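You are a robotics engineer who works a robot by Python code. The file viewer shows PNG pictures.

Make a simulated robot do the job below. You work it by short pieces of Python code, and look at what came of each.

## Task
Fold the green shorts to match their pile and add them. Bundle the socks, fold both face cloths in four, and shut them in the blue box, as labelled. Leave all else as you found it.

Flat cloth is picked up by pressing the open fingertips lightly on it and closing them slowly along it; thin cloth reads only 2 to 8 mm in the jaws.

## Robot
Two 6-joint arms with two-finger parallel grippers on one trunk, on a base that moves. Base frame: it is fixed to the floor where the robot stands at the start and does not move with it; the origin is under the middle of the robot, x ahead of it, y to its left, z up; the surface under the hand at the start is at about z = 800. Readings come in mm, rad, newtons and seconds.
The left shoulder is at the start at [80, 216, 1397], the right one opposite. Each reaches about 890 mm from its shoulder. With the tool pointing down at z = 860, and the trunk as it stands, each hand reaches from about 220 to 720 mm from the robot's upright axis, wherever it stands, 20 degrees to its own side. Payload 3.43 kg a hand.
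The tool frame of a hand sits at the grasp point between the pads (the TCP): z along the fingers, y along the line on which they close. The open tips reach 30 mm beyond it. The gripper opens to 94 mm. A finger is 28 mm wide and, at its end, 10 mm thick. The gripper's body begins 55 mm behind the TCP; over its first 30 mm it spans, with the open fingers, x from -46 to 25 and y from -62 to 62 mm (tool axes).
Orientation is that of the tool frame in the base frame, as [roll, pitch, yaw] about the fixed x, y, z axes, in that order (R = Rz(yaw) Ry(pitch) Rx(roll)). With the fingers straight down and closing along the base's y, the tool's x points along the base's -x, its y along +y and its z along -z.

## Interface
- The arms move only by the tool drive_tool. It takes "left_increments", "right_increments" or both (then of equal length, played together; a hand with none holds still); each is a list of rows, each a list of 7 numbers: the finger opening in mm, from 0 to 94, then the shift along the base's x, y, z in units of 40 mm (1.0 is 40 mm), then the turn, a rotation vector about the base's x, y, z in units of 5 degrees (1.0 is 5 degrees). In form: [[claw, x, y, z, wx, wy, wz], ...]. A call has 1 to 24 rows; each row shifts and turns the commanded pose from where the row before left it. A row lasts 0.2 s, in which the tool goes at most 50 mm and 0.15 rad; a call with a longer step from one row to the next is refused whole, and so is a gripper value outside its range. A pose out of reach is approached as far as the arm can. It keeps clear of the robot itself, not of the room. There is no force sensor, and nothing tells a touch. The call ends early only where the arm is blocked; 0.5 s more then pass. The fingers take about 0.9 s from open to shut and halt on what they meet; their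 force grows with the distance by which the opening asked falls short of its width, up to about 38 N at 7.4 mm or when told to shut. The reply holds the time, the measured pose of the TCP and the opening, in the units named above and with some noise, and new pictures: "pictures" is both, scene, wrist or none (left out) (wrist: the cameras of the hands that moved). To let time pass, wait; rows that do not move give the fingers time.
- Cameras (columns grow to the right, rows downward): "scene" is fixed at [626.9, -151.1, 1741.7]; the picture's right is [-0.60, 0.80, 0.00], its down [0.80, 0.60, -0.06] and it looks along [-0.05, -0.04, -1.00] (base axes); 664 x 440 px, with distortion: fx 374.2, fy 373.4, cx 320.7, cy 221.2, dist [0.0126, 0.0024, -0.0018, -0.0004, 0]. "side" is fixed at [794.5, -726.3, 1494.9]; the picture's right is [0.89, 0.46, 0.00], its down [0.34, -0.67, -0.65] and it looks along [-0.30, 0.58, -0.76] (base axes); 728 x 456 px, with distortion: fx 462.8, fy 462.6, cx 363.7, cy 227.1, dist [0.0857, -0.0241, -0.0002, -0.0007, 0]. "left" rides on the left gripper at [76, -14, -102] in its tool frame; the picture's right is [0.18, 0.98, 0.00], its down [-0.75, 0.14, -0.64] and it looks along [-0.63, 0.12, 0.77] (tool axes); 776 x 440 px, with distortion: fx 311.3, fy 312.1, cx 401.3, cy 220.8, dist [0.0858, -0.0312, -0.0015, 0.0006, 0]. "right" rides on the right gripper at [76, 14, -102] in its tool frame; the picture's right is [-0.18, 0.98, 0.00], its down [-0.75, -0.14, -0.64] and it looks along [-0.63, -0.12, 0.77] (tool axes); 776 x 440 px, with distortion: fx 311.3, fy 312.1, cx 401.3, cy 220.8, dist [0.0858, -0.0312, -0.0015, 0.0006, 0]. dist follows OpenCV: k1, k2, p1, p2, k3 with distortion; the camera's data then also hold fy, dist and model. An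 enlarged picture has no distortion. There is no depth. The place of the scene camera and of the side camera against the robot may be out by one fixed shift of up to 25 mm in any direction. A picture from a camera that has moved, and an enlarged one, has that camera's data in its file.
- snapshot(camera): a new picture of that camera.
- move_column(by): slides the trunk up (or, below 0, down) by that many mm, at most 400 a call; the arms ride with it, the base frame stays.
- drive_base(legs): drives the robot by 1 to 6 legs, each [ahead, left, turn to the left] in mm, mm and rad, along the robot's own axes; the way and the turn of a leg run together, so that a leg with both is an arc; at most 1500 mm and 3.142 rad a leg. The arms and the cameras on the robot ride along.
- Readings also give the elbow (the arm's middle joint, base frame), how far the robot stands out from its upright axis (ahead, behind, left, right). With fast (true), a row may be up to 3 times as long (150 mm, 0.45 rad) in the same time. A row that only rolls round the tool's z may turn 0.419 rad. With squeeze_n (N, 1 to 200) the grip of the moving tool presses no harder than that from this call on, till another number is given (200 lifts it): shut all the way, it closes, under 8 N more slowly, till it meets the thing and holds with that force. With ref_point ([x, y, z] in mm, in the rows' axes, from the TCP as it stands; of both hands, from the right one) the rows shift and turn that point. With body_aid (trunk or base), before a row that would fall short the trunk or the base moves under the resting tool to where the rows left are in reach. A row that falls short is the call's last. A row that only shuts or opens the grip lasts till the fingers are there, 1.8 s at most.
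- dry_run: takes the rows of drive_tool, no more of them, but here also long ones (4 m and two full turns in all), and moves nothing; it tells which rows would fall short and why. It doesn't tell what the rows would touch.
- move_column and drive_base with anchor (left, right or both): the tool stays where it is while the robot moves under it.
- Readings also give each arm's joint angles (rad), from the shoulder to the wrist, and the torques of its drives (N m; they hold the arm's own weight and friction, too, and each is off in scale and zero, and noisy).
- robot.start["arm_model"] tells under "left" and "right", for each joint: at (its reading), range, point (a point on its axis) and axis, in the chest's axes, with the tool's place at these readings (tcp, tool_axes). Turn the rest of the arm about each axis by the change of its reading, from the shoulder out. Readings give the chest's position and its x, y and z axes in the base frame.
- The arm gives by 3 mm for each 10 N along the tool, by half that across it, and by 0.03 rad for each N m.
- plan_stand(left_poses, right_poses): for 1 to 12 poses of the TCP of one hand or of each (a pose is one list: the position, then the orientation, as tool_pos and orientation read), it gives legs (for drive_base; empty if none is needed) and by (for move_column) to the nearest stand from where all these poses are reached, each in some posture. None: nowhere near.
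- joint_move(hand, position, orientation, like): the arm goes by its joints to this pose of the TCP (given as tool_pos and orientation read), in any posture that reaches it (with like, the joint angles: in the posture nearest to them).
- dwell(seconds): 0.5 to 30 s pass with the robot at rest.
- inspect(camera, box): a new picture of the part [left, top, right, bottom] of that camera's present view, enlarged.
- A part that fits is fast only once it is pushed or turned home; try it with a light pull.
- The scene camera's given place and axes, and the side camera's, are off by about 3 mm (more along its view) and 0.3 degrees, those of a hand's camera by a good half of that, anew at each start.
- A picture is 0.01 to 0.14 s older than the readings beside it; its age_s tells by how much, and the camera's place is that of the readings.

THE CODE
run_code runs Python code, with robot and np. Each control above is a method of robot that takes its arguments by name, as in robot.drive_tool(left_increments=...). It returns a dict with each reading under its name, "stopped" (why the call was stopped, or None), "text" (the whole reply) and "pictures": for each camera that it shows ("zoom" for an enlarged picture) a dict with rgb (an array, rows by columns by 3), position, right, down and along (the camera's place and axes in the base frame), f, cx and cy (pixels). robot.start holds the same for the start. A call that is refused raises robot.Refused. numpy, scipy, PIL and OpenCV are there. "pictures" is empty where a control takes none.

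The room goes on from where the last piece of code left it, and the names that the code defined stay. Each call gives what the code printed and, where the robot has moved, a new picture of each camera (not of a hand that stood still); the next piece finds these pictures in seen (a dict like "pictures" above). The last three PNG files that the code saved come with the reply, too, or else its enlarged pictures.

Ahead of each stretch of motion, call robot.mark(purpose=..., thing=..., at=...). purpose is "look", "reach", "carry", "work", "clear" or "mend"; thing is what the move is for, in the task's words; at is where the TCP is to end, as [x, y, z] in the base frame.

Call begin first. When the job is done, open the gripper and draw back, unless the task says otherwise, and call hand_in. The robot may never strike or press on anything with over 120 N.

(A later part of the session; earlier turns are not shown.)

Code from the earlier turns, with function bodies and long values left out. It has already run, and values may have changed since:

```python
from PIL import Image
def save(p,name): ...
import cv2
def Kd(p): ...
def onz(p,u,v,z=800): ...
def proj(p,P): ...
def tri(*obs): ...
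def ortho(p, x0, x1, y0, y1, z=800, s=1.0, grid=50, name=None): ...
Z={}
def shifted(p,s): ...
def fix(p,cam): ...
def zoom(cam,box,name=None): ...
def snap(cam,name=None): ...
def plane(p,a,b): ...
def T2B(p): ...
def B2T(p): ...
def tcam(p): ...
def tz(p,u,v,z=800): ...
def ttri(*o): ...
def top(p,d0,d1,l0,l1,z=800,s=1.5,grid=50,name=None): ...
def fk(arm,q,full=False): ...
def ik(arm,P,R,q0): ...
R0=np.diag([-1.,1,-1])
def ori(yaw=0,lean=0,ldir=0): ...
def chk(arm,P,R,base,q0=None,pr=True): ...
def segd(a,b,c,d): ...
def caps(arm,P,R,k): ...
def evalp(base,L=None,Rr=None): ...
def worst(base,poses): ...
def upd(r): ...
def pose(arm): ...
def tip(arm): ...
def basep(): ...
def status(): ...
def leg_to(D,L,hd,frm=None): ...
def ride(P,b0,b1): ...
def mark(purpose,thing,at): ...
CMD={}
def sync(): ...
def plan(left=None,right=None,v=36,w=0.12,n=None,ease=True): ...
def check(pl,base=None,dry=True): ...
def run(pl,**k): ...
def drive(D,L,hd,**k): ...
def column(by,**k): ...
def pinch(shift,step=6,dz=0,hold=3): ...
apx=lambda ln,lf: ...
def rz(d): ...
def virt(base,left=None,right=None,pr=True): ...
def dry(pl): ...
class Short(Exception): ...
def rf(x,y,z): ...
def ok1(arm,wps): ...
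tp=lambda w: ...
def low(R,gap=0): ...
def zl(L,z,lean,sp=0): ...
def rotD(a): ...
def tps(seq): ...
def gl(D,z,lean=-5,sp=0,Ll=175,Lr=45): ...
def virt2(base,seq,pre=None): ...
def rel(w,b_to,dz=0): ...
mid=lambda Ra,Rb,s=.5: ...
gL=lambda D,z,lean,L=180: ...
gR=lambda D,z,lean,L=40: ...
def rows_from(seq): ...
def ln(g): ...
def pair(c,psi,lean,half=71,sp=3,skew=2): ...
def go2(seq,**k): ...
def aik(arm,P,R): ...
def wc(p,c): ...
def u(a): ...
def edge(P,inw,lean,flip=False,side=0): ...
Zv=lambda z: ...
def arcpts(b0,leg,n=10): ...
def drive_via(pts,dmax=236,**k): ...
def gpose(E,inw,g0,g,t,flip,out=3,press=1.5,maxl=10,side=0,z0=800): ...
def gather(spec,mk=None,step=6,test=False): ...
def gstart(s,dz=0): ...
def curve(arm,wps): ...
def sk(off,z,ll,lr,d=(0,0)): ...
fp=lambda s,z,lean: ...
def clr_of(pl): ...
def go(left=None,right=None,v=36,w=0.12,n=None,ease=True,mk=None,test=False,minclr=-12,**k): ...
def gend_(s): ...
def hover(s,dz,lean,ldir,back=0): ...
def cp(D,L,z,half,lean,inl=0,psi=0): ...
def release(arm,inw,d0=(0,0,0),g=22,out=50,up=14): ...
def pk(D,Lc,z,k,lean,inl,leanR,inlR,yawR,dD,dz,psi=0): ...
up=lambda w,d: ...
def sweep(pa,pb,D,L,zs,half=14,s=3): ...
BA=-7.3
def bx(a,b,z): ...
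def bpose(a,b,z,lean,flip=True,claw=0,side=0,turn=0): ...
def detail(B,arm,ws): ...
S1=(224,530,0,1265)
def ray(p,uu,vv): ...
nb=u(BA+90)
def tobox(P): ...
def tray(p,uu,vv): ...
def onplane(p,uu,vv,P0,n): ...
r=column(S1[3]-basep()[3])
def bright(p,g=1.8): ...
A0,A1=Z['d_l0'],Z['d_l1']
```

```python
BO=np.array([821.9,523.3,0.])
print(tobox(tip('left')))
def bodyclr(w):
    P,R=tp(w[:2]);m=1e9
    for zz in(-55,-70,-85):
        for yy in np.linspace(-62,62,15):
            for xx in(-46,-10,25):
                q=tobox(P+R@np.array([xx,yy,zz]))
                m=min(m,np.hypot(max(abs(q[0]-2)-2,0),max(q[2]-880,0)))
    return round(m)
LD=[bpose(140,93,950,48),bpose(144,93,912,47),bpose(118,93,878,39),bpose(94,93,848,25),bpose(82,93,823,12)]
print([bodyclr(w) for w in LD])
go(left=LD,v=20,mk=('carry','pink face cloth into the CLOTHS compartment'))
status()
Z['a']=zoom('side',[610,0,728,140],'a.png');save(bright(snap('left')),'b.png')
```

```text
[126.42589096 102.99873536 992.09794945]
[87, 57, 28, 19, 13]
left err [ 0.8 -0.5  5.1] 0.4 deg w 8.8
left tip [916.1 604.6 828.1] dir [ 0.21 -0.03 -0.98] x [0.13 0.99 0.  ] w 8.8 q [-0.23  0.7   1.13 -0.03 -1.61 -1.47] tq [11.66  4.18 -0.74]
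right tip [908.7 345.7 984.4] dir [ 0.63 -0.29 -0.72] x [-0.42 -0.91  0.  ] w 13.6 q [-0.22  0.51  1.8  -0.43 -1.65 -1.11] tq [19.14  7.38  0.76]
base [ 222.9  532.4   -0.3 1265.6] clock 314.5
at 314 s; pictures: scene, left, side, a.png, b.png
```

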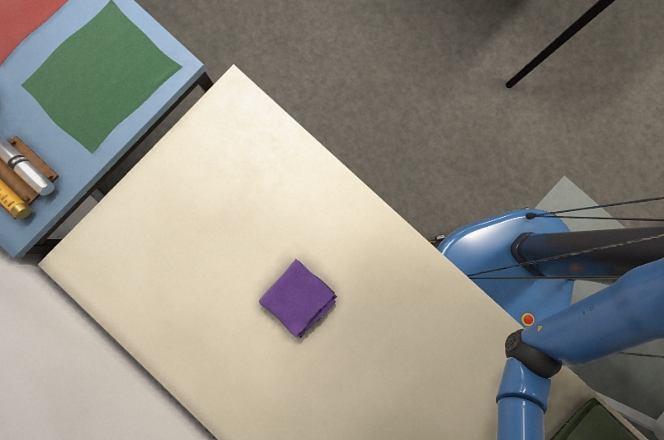

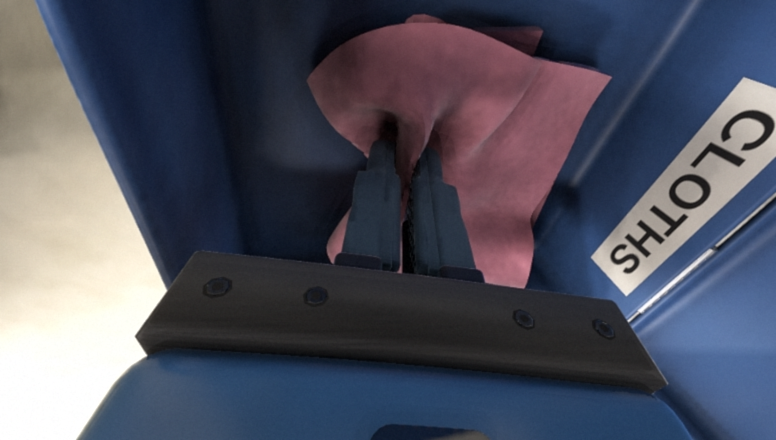

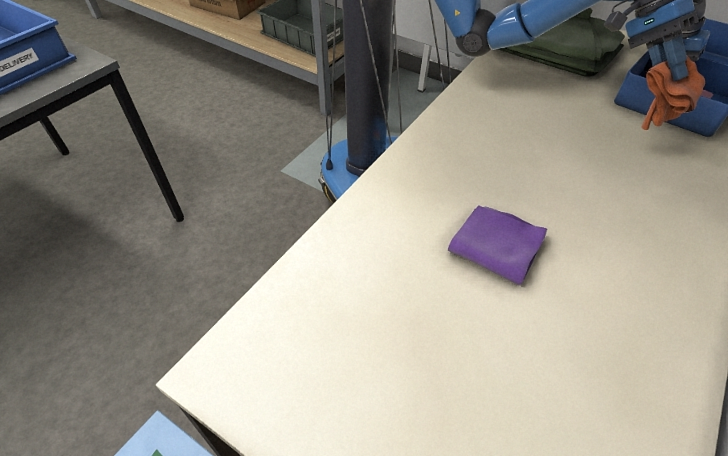

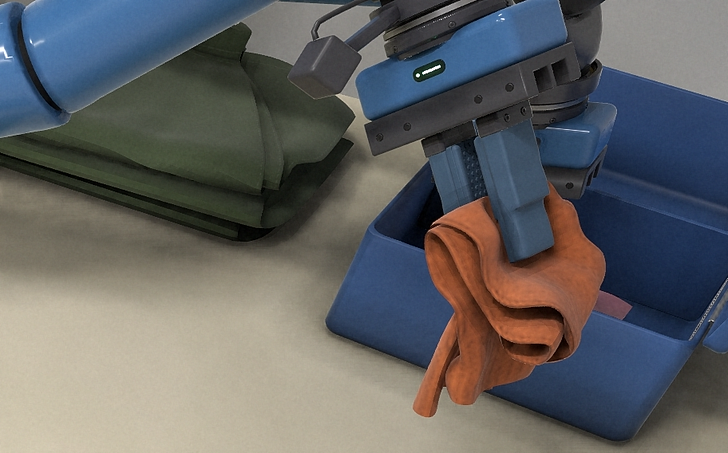

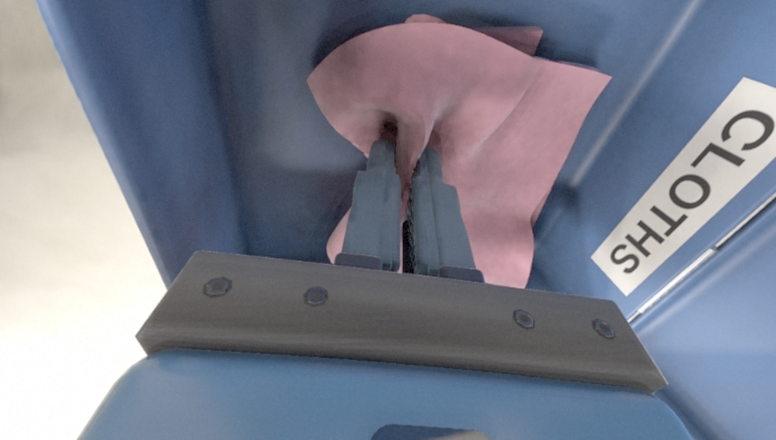

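```python
def btop(p,z,a0=-20,a1=240,b0=-20,b1=200,s=3,name='a.png',g=1.6):
    H=int((a1-a0)*s);Wd=int((b1-b0)*s)
    Aa=a1-(np.arange(H)+.5)/s;Bb=b1-(np.arange(Wd)+.5)/s
    P=BO+Aa[:,None,None]*u(BA)+Bb[None,:,None]*u(BA+90)+Zv(z)
    uv=np.nan_to_num(proj(tcam(p),P),nan=-10).astype(np.float32)
    im=cv2.remap(np.ascontiguousarray(bright(p,g)['rgb']),uv[...,0],uv[...,1],cv2.INTER_CUBIC);ov=im.copy()
    for x in range(int(np.ceil(a0/20))*20,a1+1,20): cv2.line(ov,(0,int((a1-x)*s)),(Wd,int((a1-x)*s)),(255,255,255),1)
    for y in range(int(np.ceil(b0/20))*20,b1+1,20): cv2.line(ov,(int((b1-y)*s),0),(int((b1-y)*s),H),(255,255,255),1)
    im=cv2.addWeighted(im,.8,ov,.2,0)
    for x in range(int(np.ceil(a0/20))*20,a1+1,20): cv2.putText(im,str(x),(0,int((a1-x)*s)+4),0,.38,(255,40,40),1,cv2.LINE_AA)
    for y in range(int(np.ceil(b0/20))*20,b1+1,20): cv2.putText(im,str(y),(int((b1-y)*s)-10,10),0,.38,(255,40,40),1,cv2.LINE_AA)
    Image.fromarray(im).save(name)
pl_=snap('left');btop(pl_,812)
save(bright(zoom('left',[280,0,640,300]),1.5),'b.png')
print(tobox(B2T(pl_['position'])))
```

```text
[ 40.75820432 168.21471447 953.7       ]
at 314 s; pictures: a.png, b.png
```

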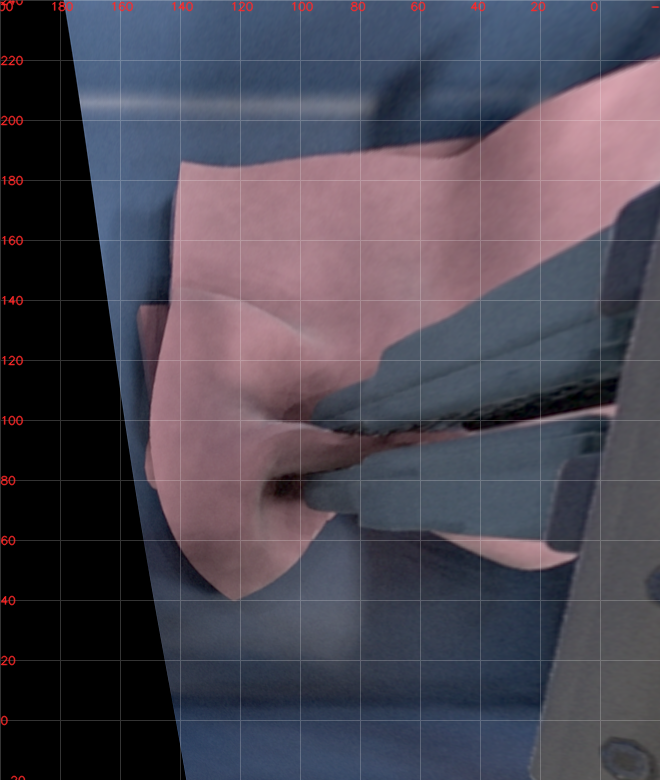

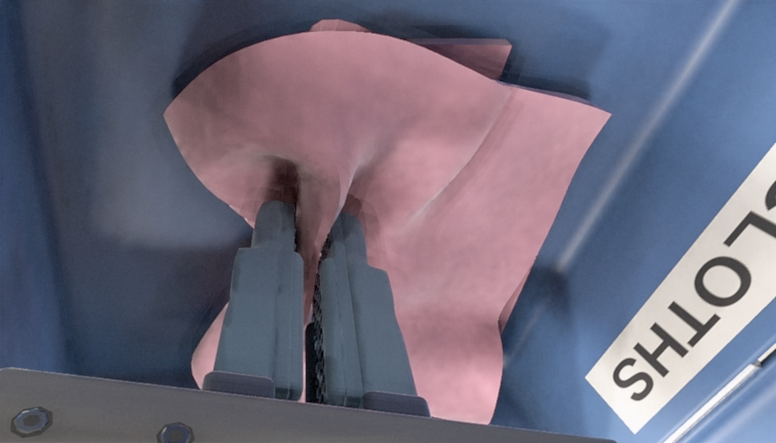

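```python
LD2=[bpose(72,93,838,11),bpose(58,93,838,8),bpose(49,93,827,4)]
print([bodyclr(w) for w in LD2])
go(left=LD2,v=14,mk=('carry','pink face cloth into the CLOTHS compartment'))
status()
pl_=snap('left');btop(pl_,812)
save(bright(zoom('left',[240,0,680,320]),1.5),'b.png')
```

```text
[30, 35, 29]
left err [-0.1 -0.7  1.5] 0.5 deg w 8.8
left tip [882.5 608.6 828.5] dir [ 0.08 -0.01 -1.  ] x [ 0.13  0.99 -0.  ] w 8.8 q [-0.23  0.7   1.16 -0.01 -1.77 -1.47] tq [13.94  6.93 -0.78]
right tip [909.1 345.5 984.3] dir [ 0.63 -0.29 -0.72] x [-0.42 -0.91  0.  ] w 13.6 q [-0.22  0.51  1.8  -0.43 -1.65 -1.11] tq [19.49  7.26  0.9 ]
base [ 223.4  532.3   -0.3 1265.6] clock 315.9
at 316 s; pictures: scene, left, side, a.png, b.png
```

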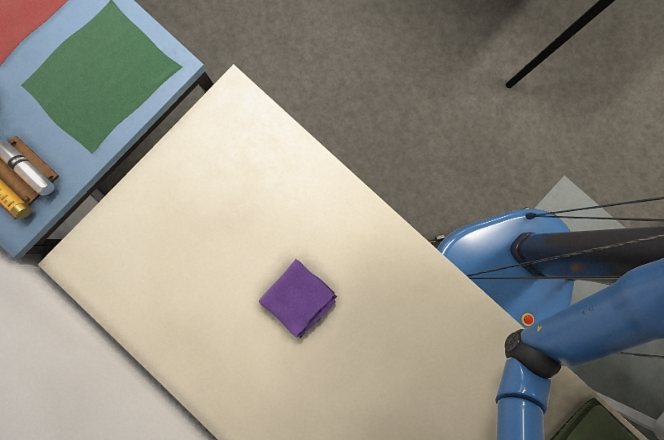

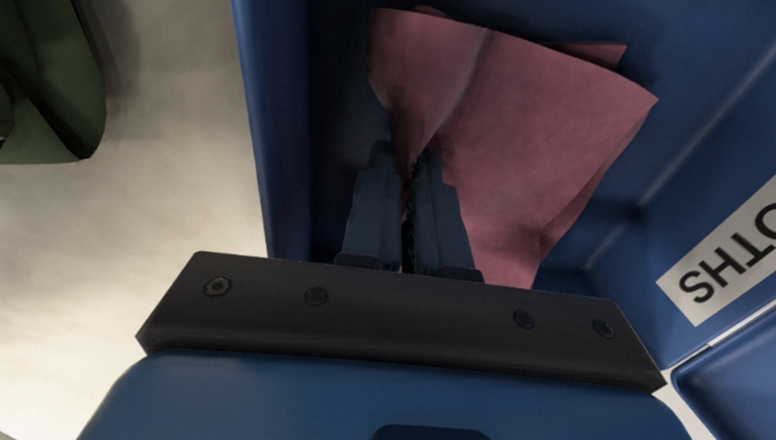

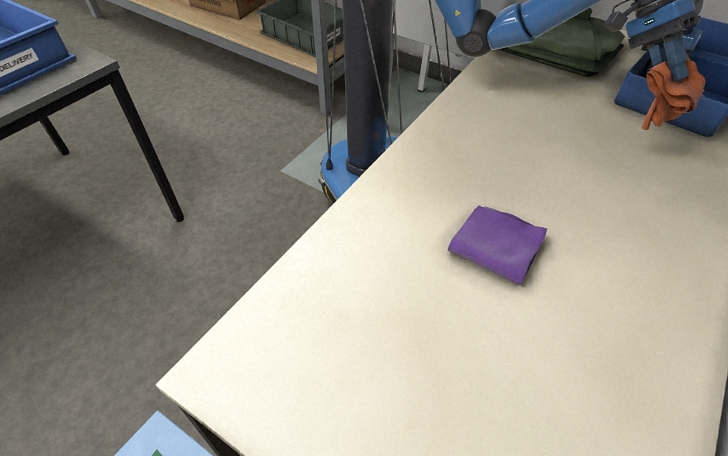

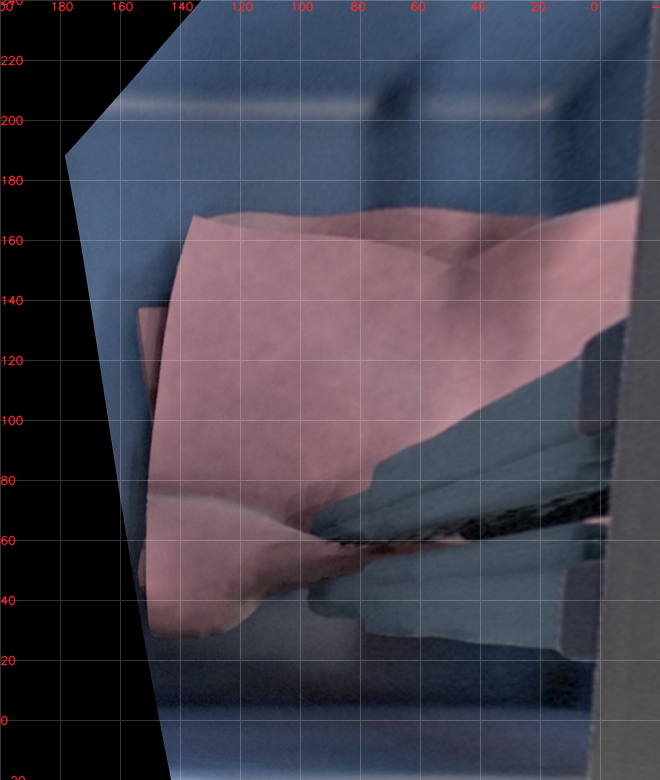

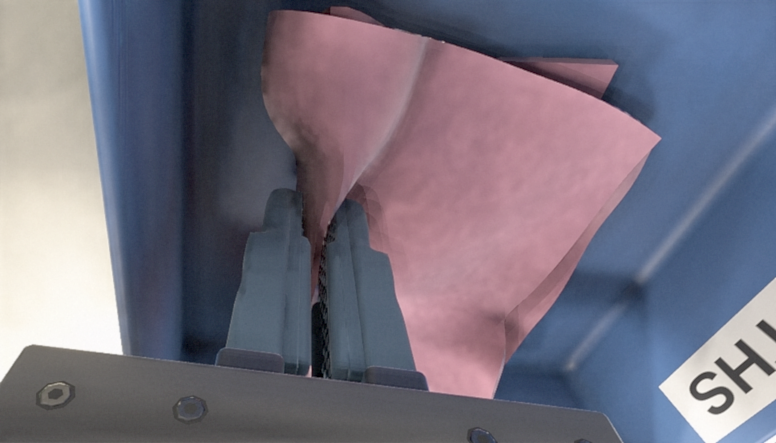

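```python
RL_=[bpose(50,93,832,4,claw=26),bpose(47,93,850,5,claw=26),bpose(46,93,885,8,claw=26),bpose(60,100,950,24,claw=26)]
go(left=RL_,v=18,mk=('clear','pink face cloth'))
status()
pl_=snap('left');btop(pl_,818)
save(bright(pl_,1.5),'b.png');Z['a']=zoom('side',[610,0,728,140],'c.png')
```

```text
left err [-0.7 -1.1 -0.3] 0.5 deg w 25.6
left tip [893.3 613.8 949.6] dir [ 0.4  -0.05 -0.92] x [ 0.12  0.99 -0.  ] w 25.6 q [-0.24  0.62  1.64 -0.05 -1.85 -1.48] tq [15.75  8.09  0.33]
right tip [909.5 345.7 984. ] dir [ 0.63 -0.29 -0.72] x [-0.42 -0.91  0.  ] w 13.6 q [-0.22  0.51  1.8  -0.43 -1.65 -1.11] tq [19.27  7.24  0.83]
base [ 223.9  532.4   -0.3 1265.5] clock 319.1
at 319 s; pictures: scene, left, side, a.png, b.png, c.png
```

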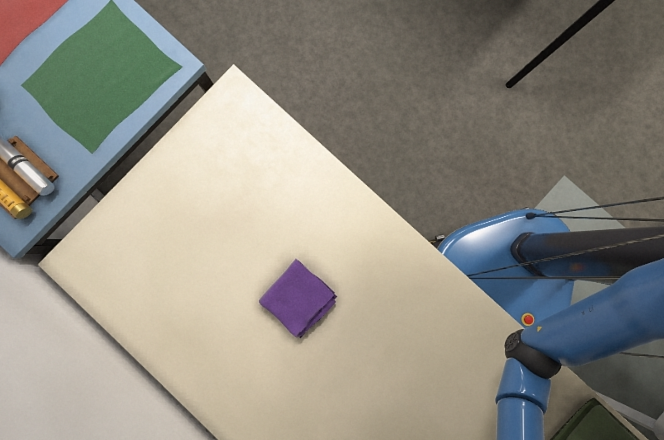

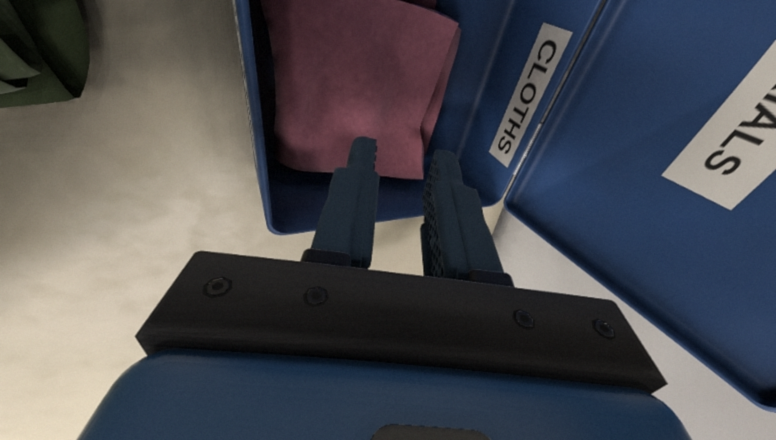

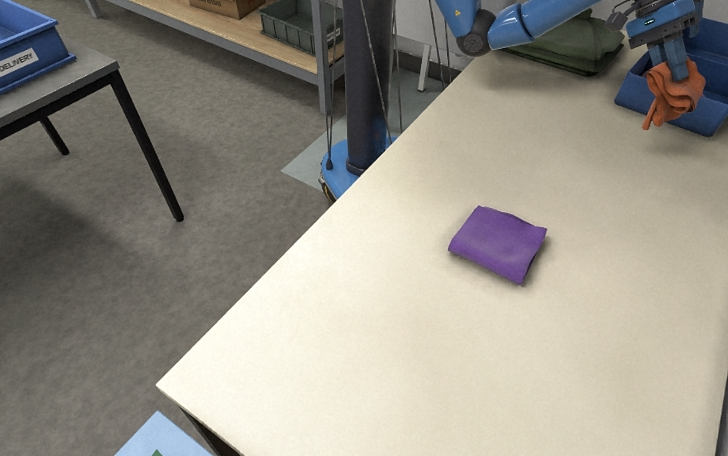

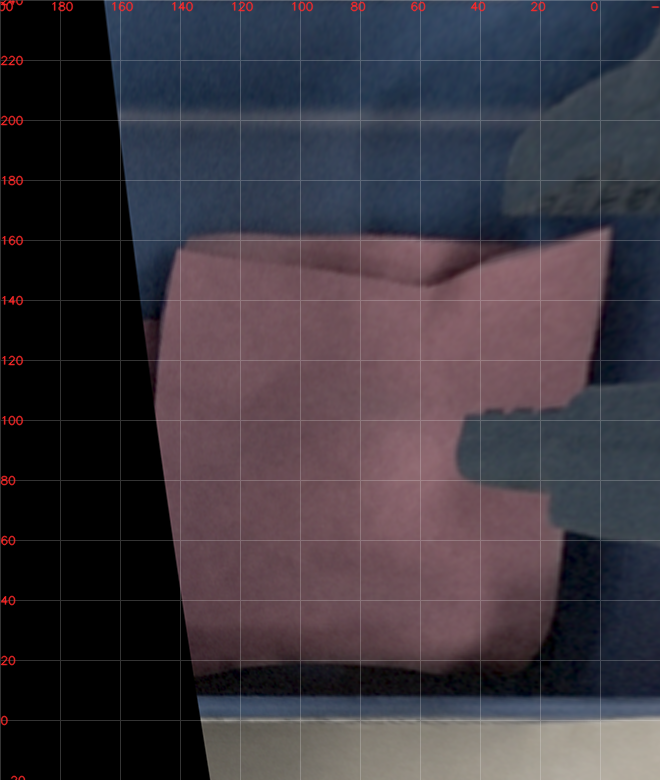

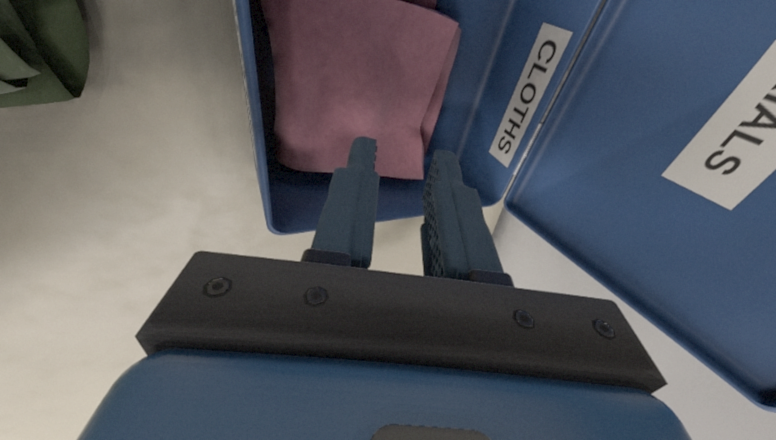

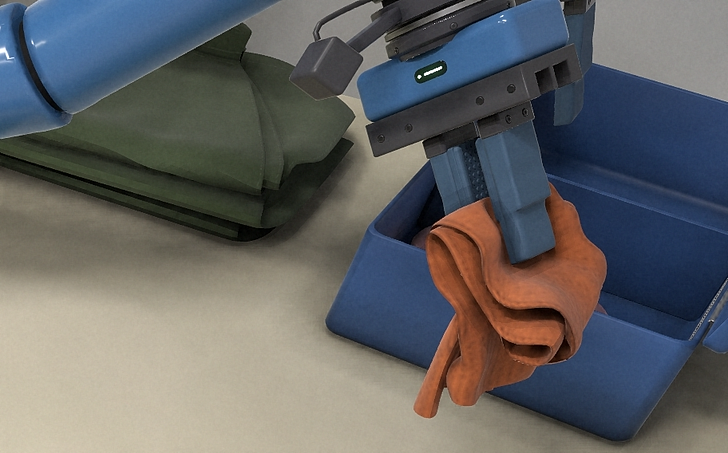

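```python
zoom('side',[330,0,728,200],'a.png')
for k,n in(('wl','b.png'),('lf','c.png')):
    print(k,B2T(Z[k]['position']).round());save(Z[k],n)
```

```text
wl [ 632. -100. 1742.]
lf [ 408.  121. 1047.]
at 319 s; pictures: a.png, b.png, c.png
```

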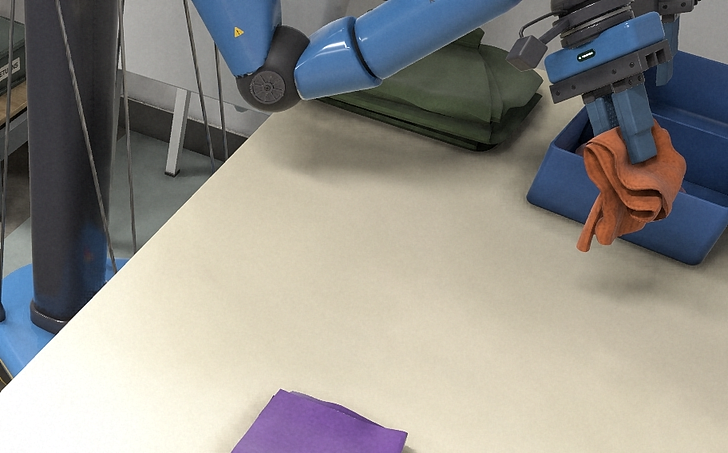

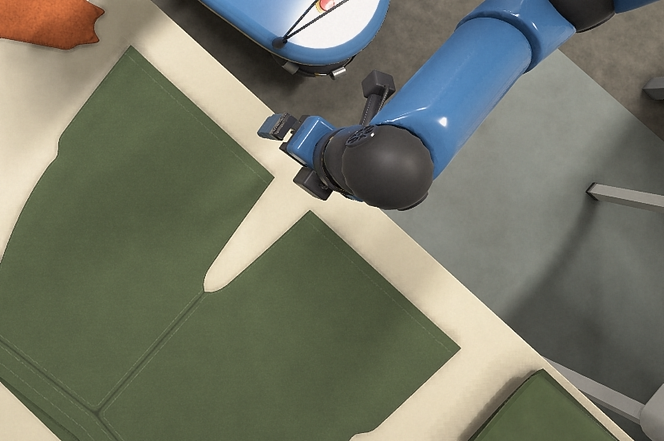

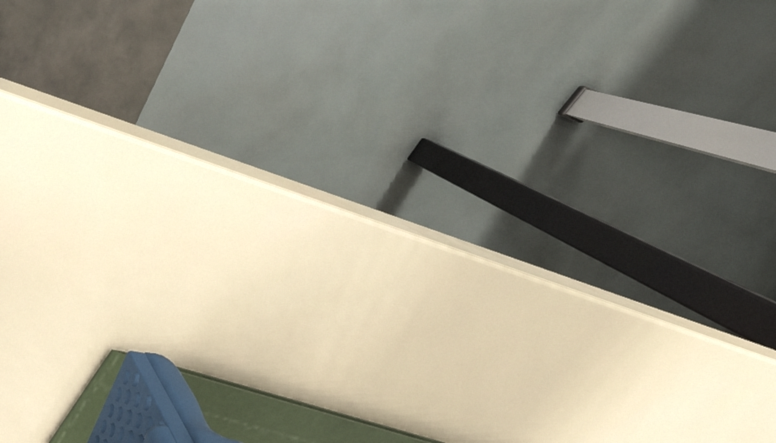

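```python
sd=snap('side')
print('wall foot',tz(sd,440,78,0),tz(sd,400,66,0),'sink legs',tz(sd,383,128,0),tz(sd,421,90,0))
SO=[bpose(120,275,975,46,False),bpose(135,275,900,40,False),bpose(112,275,858,30,False),bpose(92,275,830,18,False),bpose(80,275,900,26,False)]
print([np.round(w[0]) for w in SO],[bodyclr(w) for w in SO])
for B in[(224,575,28,1265),(224,570,22,1265),(224,570,25,1265)]:
    print(B);detail(B,'right',SO)
    b=basep();wl=(ride(tip('left'),b,B),rz(B[2]-b[2])@CMD['left'][1]);wr=(ride(tip('right'),b,B),rz(B[2]-b[2])@CMD['right'][1])
    print(' left',wl[0].round(),'right',tobox(wr[0]).round(),worst(B,tps([(wl,w) for w in SO]))[1]['clr']);detail(B,'left',[wl])
```

```text
wall foot [ -94.4 1635.9    0. ] [-356.3 1623.8    0. ] sink legs [-130.4 1057.1    0. ] [-129.4 1469.2    0. ]
[array([976., 781., 975.]), array([991., 779., 900.]), array([968., 782., 858.]), array([948., 784., 830.]), array([936., 786., 900.])] [110, 54, 24, 12, 70]
(224, 575, 28, 1265)
   [976. 781. 975.] reach 108 q6 100 az 130 E [ 591.  602. 1016.]
   [991. 779. 900.] reach 72 q6 123 az 139 E [ 601.  595. 1019.]
   [968. 782. 858.] reach 59 q6 113 az 141 E [ 606.  595. 1023.]
   [948. 784. 830.] reach 40 q6 101 az 147 E [ 623.  598. 1042.]
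   [936. 786. 900.] reach 85 q6 71 az 137 E [ 601.  599. 1022.]
 left [775. 964. 950.] right [ 67. 222. 984.] 34
   [775. 964. 950.] reach 165 q6 32 az 134 E [425. 863. 991.]
(224, 570, 22, 1265)
   [976. 781. 975.] reach 82 q6 111 az 107 E [ 586.  595. 1038.]
   [991. 779. 900.] reach 46 q6 138 az 116 E [ 600.  590. 1047.]
   [968. 782. 858.] reach 34 q6 130 az 118 E [ 606.  591. 1055.]
   [948. 784. 830.] reach 15 q6 126 az 124 E [ 626.  596. 1084.]
   [936. 786. 900.] reach 59 q6 86 az 114 E [ 598.  592. 1047.]
 left [813. 899. 950.] right [ 89. 146. 984.] -30
   [813. 899. 950.] reach 165 q6 32 az 134 E [454. 835. 991.]
(224, 570, 25, 1265)
   [976. 781. 975.] reach 93 q6 106 az 118 E [ 589.  597. 1028.]
   [991. 779. 900.] reach 58 q6 131 az 126 E [ 601.  592. 1034.]
   [968. 782. 858.] reach 45 q6 122 az 129 E [ 607.  592. 1040.]
   [948. 784. 830.] reach 26 q6 113 az 135 E [ 625.  596. 1062.]
   [936. 786. 900.] reach 71 q6 79 az 125 E [ 600.  594. 1035.]
 left [795. 929. 950.] right [ 79. 182. 984.] 0
   [795. 929. 950.] reach 165 q6 32 az 134 E [440. 847. 991.]
at 319 s; pictures: none, as the robot has not moved
```

```python
mark('carry','socks to the SOCKS compartment',tp(SO[0])[0])
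r=drive_via([(223,575,28)]);print(r['stopped'],basep())
status();print(tobox(tip('right')))
pr_=snap('right');btop(pr_,880,-20,240,120,400,2.6);save(bright(pr_,1.4),'b.png');save(bright(snap('left'),1.4),'c.png')
```

```text
max D 226.0 min D 223.0
None [ 222.95813869  574.82184927   27.63673678 1265.5       ]
left tip [776.4 960.1 949.7] dir [ 0.38  0.15 -0.91] x [-0.35  0.94  0.  ] w 25.6 q [-0.24  0.62  1.64 -0.05 -1.84 -1.48] tq [15.42  8.07  0.44]
right tip [916.8 731.1 984.5] dir [ 0.69  0.04 -0.72] x [ 0.05 -1.   -0.  ] w 13.6 q [-0.22  0.51  1.8  -0.43 -1.65 -1.11] tq [19.76  7.3   0.81]
base [ 223.   574.8   27.6 1265.5] clock 321.4
[ 67.68301972 218.12359386 984.4501113 ]
at 322 s; pictures: scene, right, left, side, a.png, b.png, c.png
```

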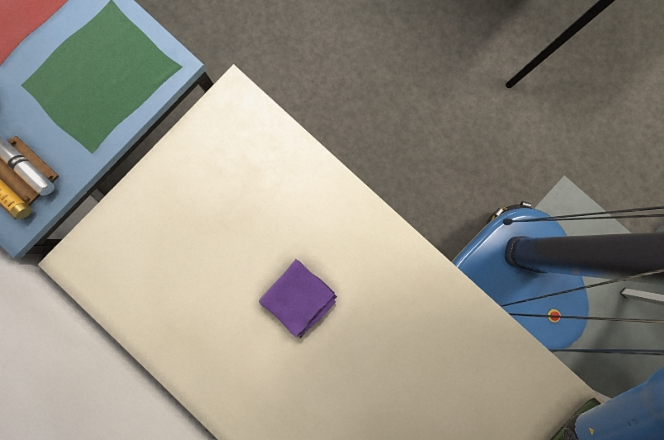

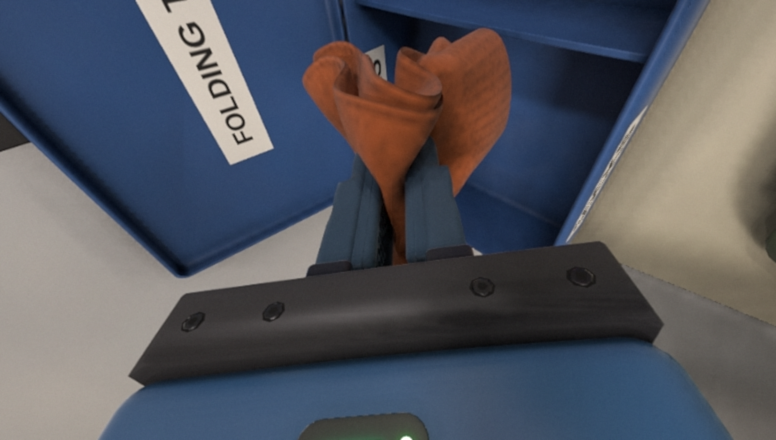

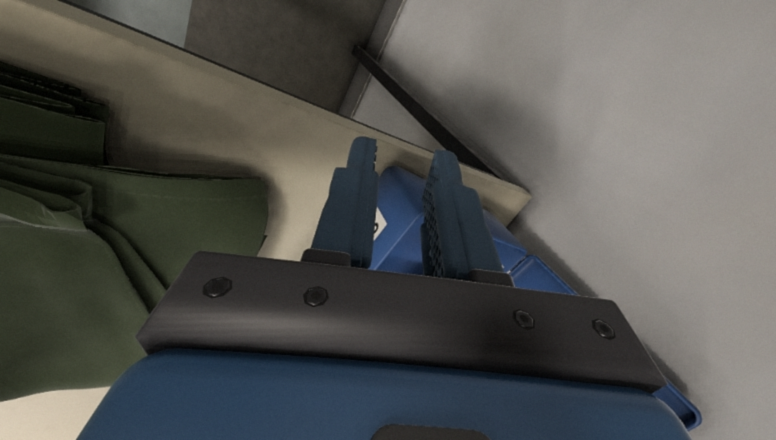

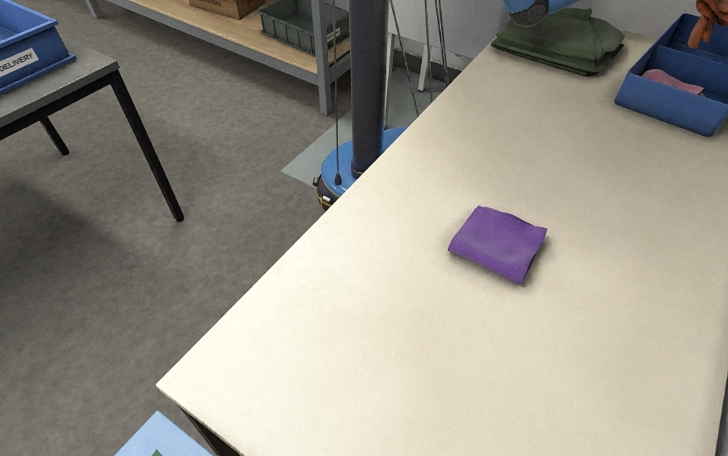

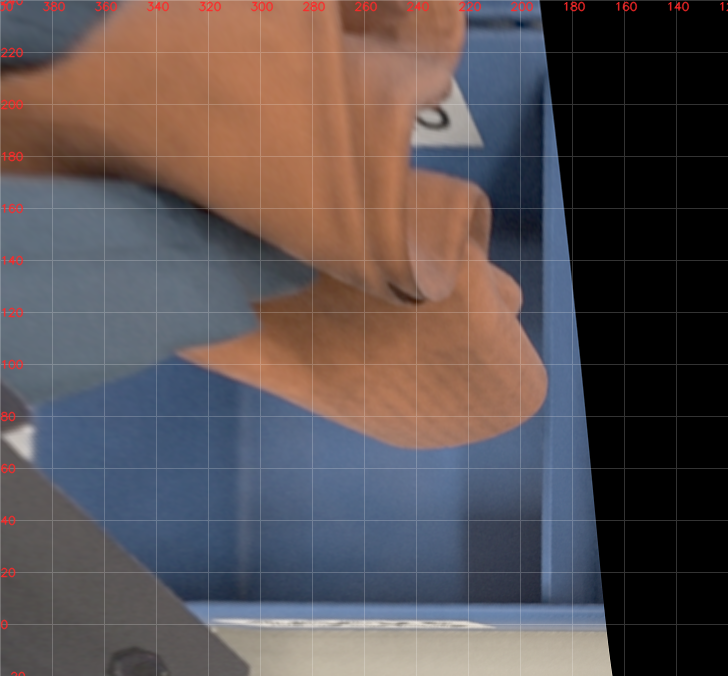

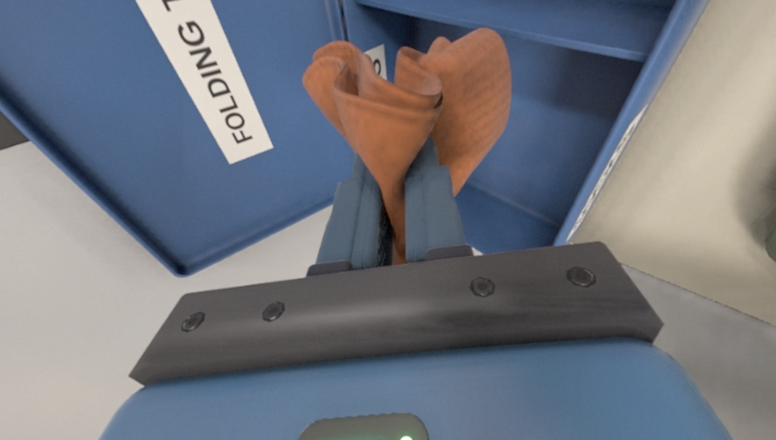

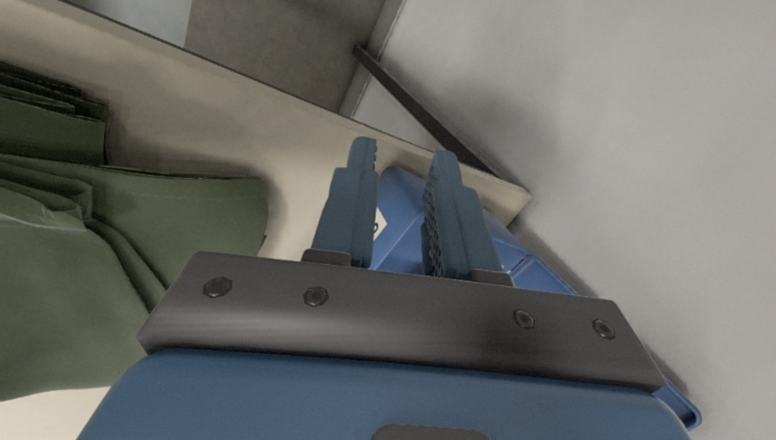

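```python
SO=[bpose(140,276,960,42,False),bpose(158,280,903,36,False),bpose(128,280,870,30,False),bpose(96,280,847,22,False),bpose(78,280,835,15,False)]
print([bodyclr(w) for w in SO])
go(right=SO,v=22,mk=('carry','socks into the SOCKS compartment'))
status()
pr_=snap('right');btop(pr_,820,-20,240,160,400,2.8);save(bright(pr_,1.4),'b.png');zoom('side',[610,0,728,140],'c.png');
```

```text
[107, 77, 43, 23, 21]
right err [ 0.6 -1.1 -0.5] 0.2 deg w 13.6
left tip [777.1 959.4 949.6] dir [ 0.38  0.15 -0.91] x [-0.35  0.94  0.  ] w 25.6 q [-0.24  0.62  1.64 -0.05 -1.84 -1.48] tq [15.2   7.93  0.4 ]
right tip [935.5 790.  834.5] dir [ 0.26 -0.03 -0.97] x [-0.13 -0.99 -0.  ] w 13.6 q [-0.18  0.83  0.91 -0.19 -1.55 -0.79] tq [24.51  7.97 -0.01]
base [ 223.7  574.2   27.6 1265.5] clock 326.1
at 326 s; pictures: scene, right, side, a.png, b.png, c.png
```

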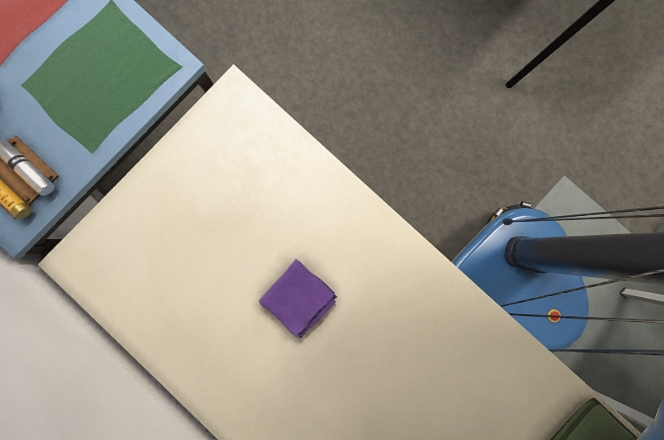

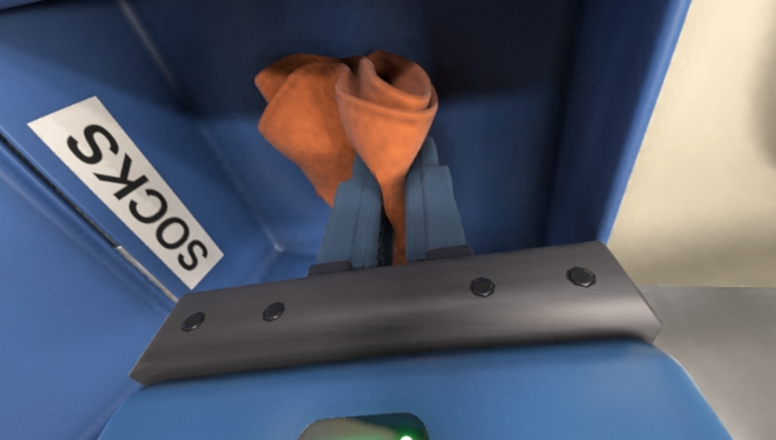

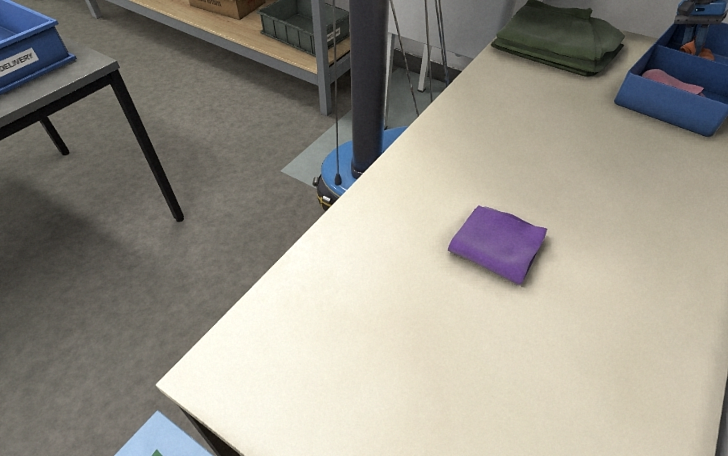

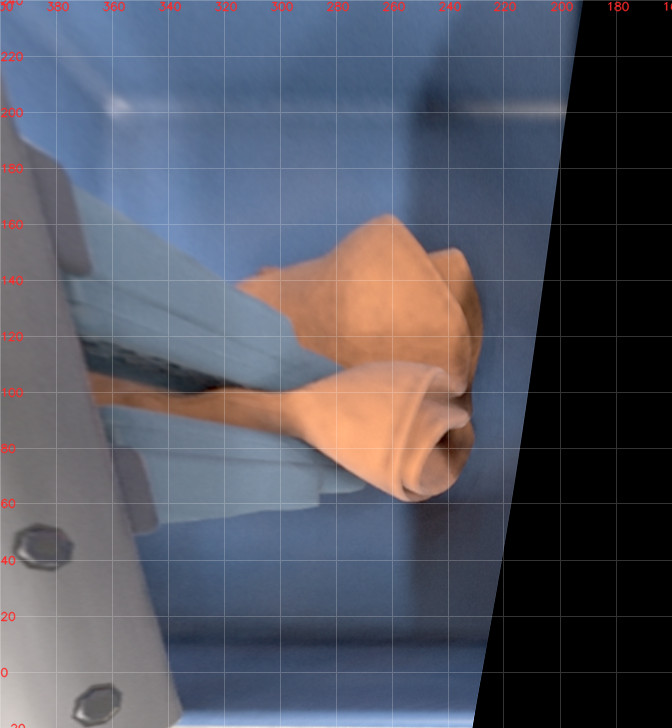

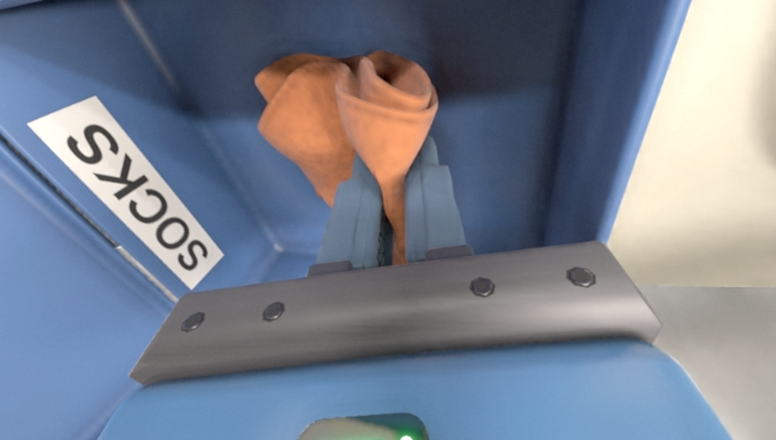

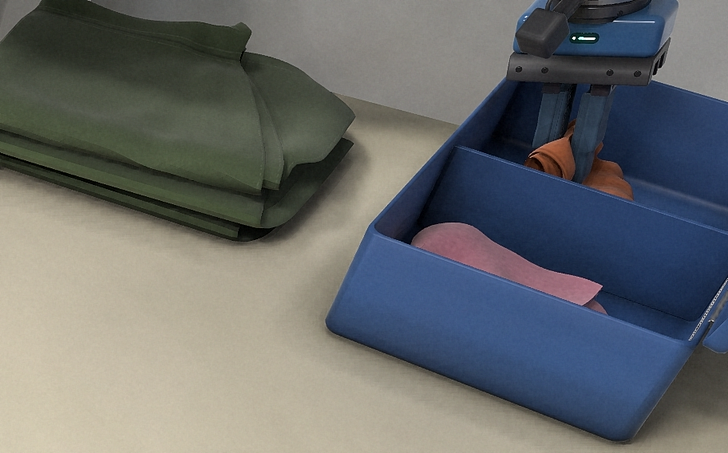

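```python
RS=[bpose(76,280,830,12,False,claw=40),bpose(64,280,848,9,False,claw=40),bpose(60,280,890,12,False,claw=40),bpose(62,272,945,28,False,claw=40)]
print([bodyclr(w) for w in RS])
go(right=RS,v=18,mk=('clear','socks'))
status()
pr_=snap('right');btop(pr_,830,-20,240,160,400,2.8);save(bright(pr_,1.4),'b.png');zoom('side',[610,0,728,140],'c.png');
```

```text
[20, 44, 82, 116]
right err [ 0.4 -0.6 -0.4] 0.3 deg w 40.4
left tip [776.8 959.5 949.8] dir [ 0.38  0.15 -0.91] x [-0.35  0.94  0.  ] w 25.6 q [-0.24  0.62  1.64 -0.05 -1.84 -1.48] tq [15.11  7.89  0.4 ]
right tip [918.4 784.7 944.6] dir [ 0.47 -0.06 -0.88] x [-0.12 -0.99 -0.  ] w 40.4 q [-0.26  0.73  1.38 -0.37 -1.76 -0.84] tq [23.14  7.46  0.49]
base [ 223.3  574.3   27.6 1265.5] clock 328.6
at 329 s; pictures: scene, right, side, a.png, b.png, c.png
```

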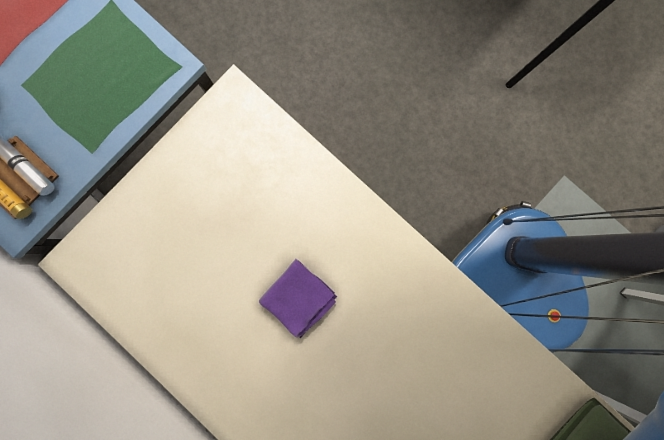

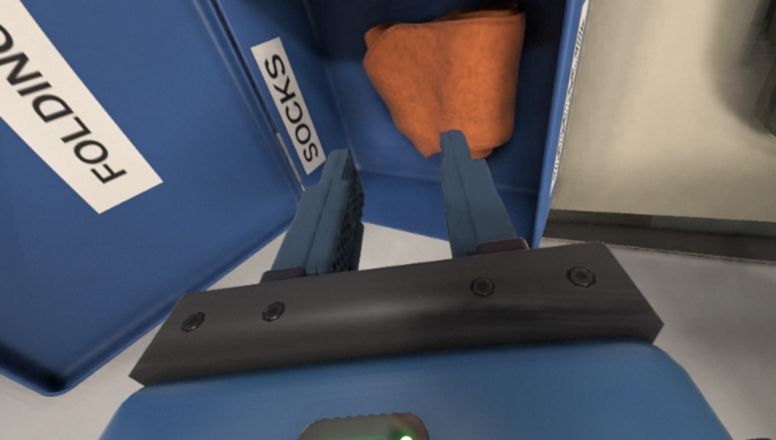

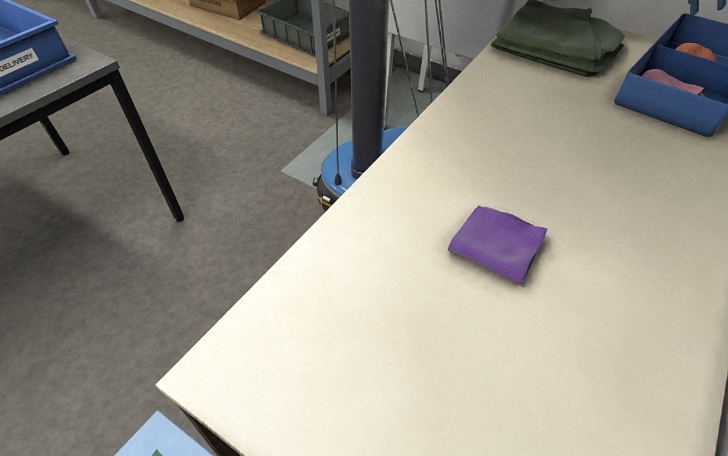

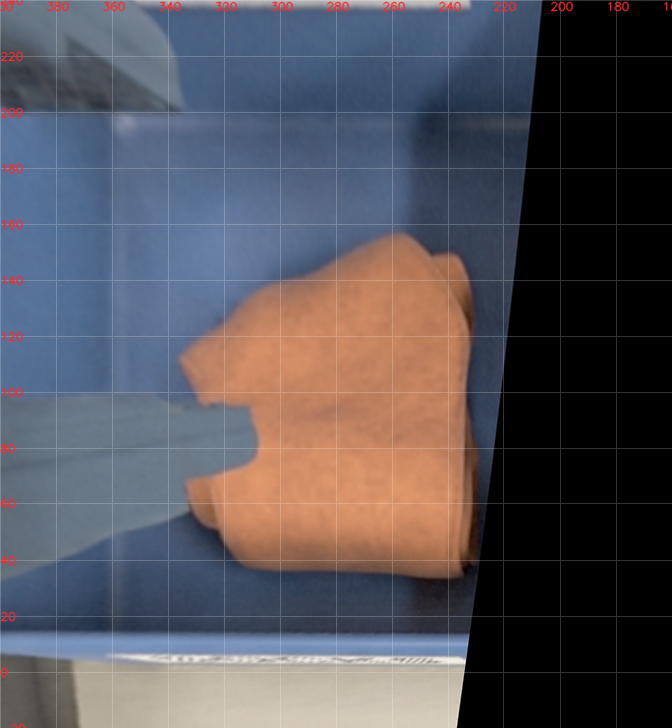

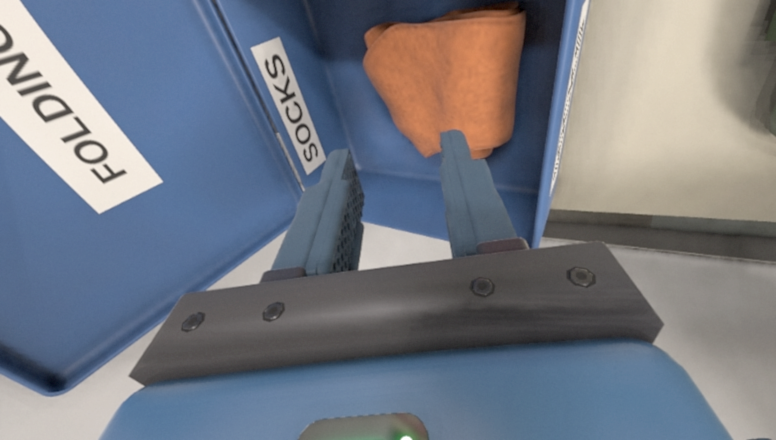

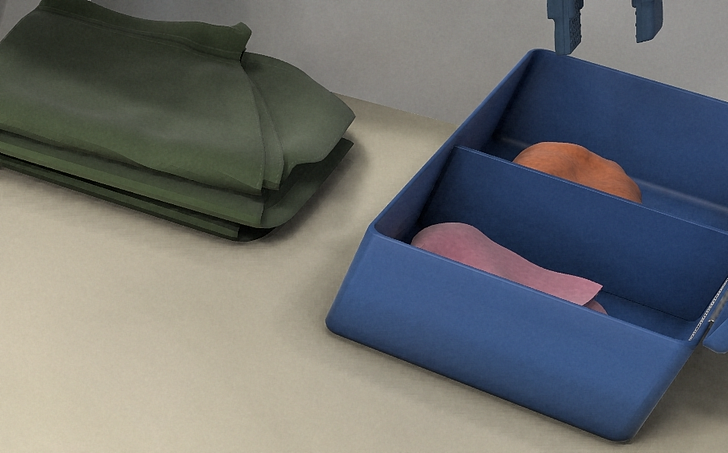

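```python
zz=zoom('side',[625,50,725,110],'a.png');save(bright(zz,1.4),'a.png')
zd=zoom('side',[610,0,728,140])
for nm,(uu,vv) in dict(top=(460,223),front=(412,240),mid=(520,258),end=(602,284),low=(605,312)).items():
    print(nm,tobox(onplane(zd,uu,vv,bx(0,163,0),nb)).round())
print('divider',tobox(onplane(zd,456,147,bx(0,200,0),nb)).round(),'rim',tobox(onplane(zd,375,232,bx(0,12,0),nb)).round())
```

```text
top [ 46. 163. 833.]
front [ 20. 163. 808.]
mid [ 97. 163. 823.]
end [156. 163. 824.]
low [168. 163. 805.]
divider [ 14. 200. 871.] rim [ 13.  12. 883.]
at 329 s; pictures: a.png
```

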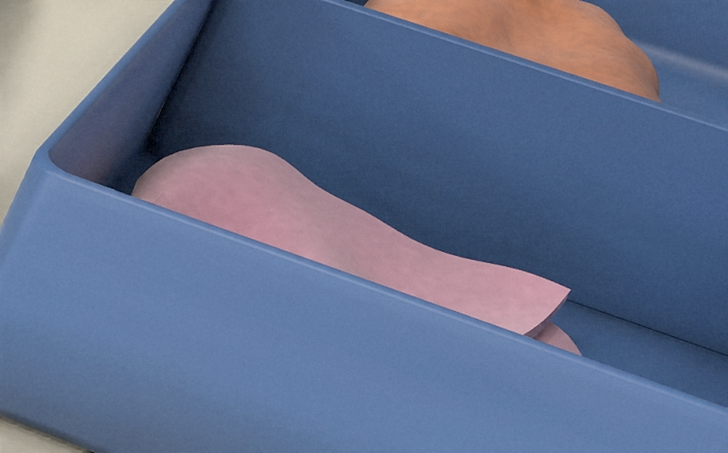

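```python
sU=dict(E=(767,-119),inw=91,g0=48,t=15,flip=True,out=6,gend=18,maxl=22,press=0.4)
h=gstart(sU,40);S3=(216,385,0,1265.5)
b=basep();wl=(ride(tip('left'),b,S3),rz(S3[2]-b[2])@CMD['left'][1])
s2_=dict(sU);s2_.pop('gend')
print(worst(S3,tps([(wl,h),(wl,gstart(sU)),(wl,gpose(g=18,**s2_)),(wl,edge((772,-60,865),88,27,True))])))
mark('reach','purple face cloth, folded edge',tp(h)[0])
r=drive_via([S3[:3]]);print(r['stopped'],basep())
Rw=[(np.array([850,60,925.]),ori(0,14,0)@R0.T@mid(ori(55),h[1],.6),48),(np.array([785,-80,880.]),ori(0,4,0)@R0.T@h[1],48),h]
go(right=Rw,mk=('reach','purple face cloth, folded edge'))
status()
pr_=snap('right');top(pr_,680,860,-170,0,810,4,10,'a.png');
```

```text
(np.float64(-18.02627398029193), {'lreach': 165, 'lq6': 32, 'laz': 133, 'lelb': 111, 'rreach': 52, 'rq6': -18, 'raz': 247, 'relb': 128, 'clr': 290})
max D 231.0 min D 216.0
None [ 217.39847851  389.40666602    1.21553871 1265.5       ]
{'lreach': 165, 'lq6': 32, 'laz': 133, 'lelb': 111, 'rreach': 77, 'rq6': -14, 'raz': 130, 'relb': 115, 'clr': 35} right hand would fall short: row 8, 9, 10, 11, 12, 14 (row 8: joint 5 at its end (1 is at the shoulder); short by 11.0 mm and 0.035 rad; the last pose is in reach with the trunk moved by 50.0 mm; with body_aid the robot looks for a place from which the rows are in reach)
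Traceback (most recent call last):
  File "code160", line 9, in <module>
    go(right=Rw,mk=('reach','purple face cloth, folded edge'))
    ~~^^^^^^^^^^^^^^^^^^^^^^^^^^^^^^^^^^^^^^^^^^^^^^^^^^^^^^^^
  File "code80", line 10, in go
    if not ok and not test: raise Short()
                            ^^^^^^^^^^^^^
Short
at 331 s; pictures: scene, right, left, side
```

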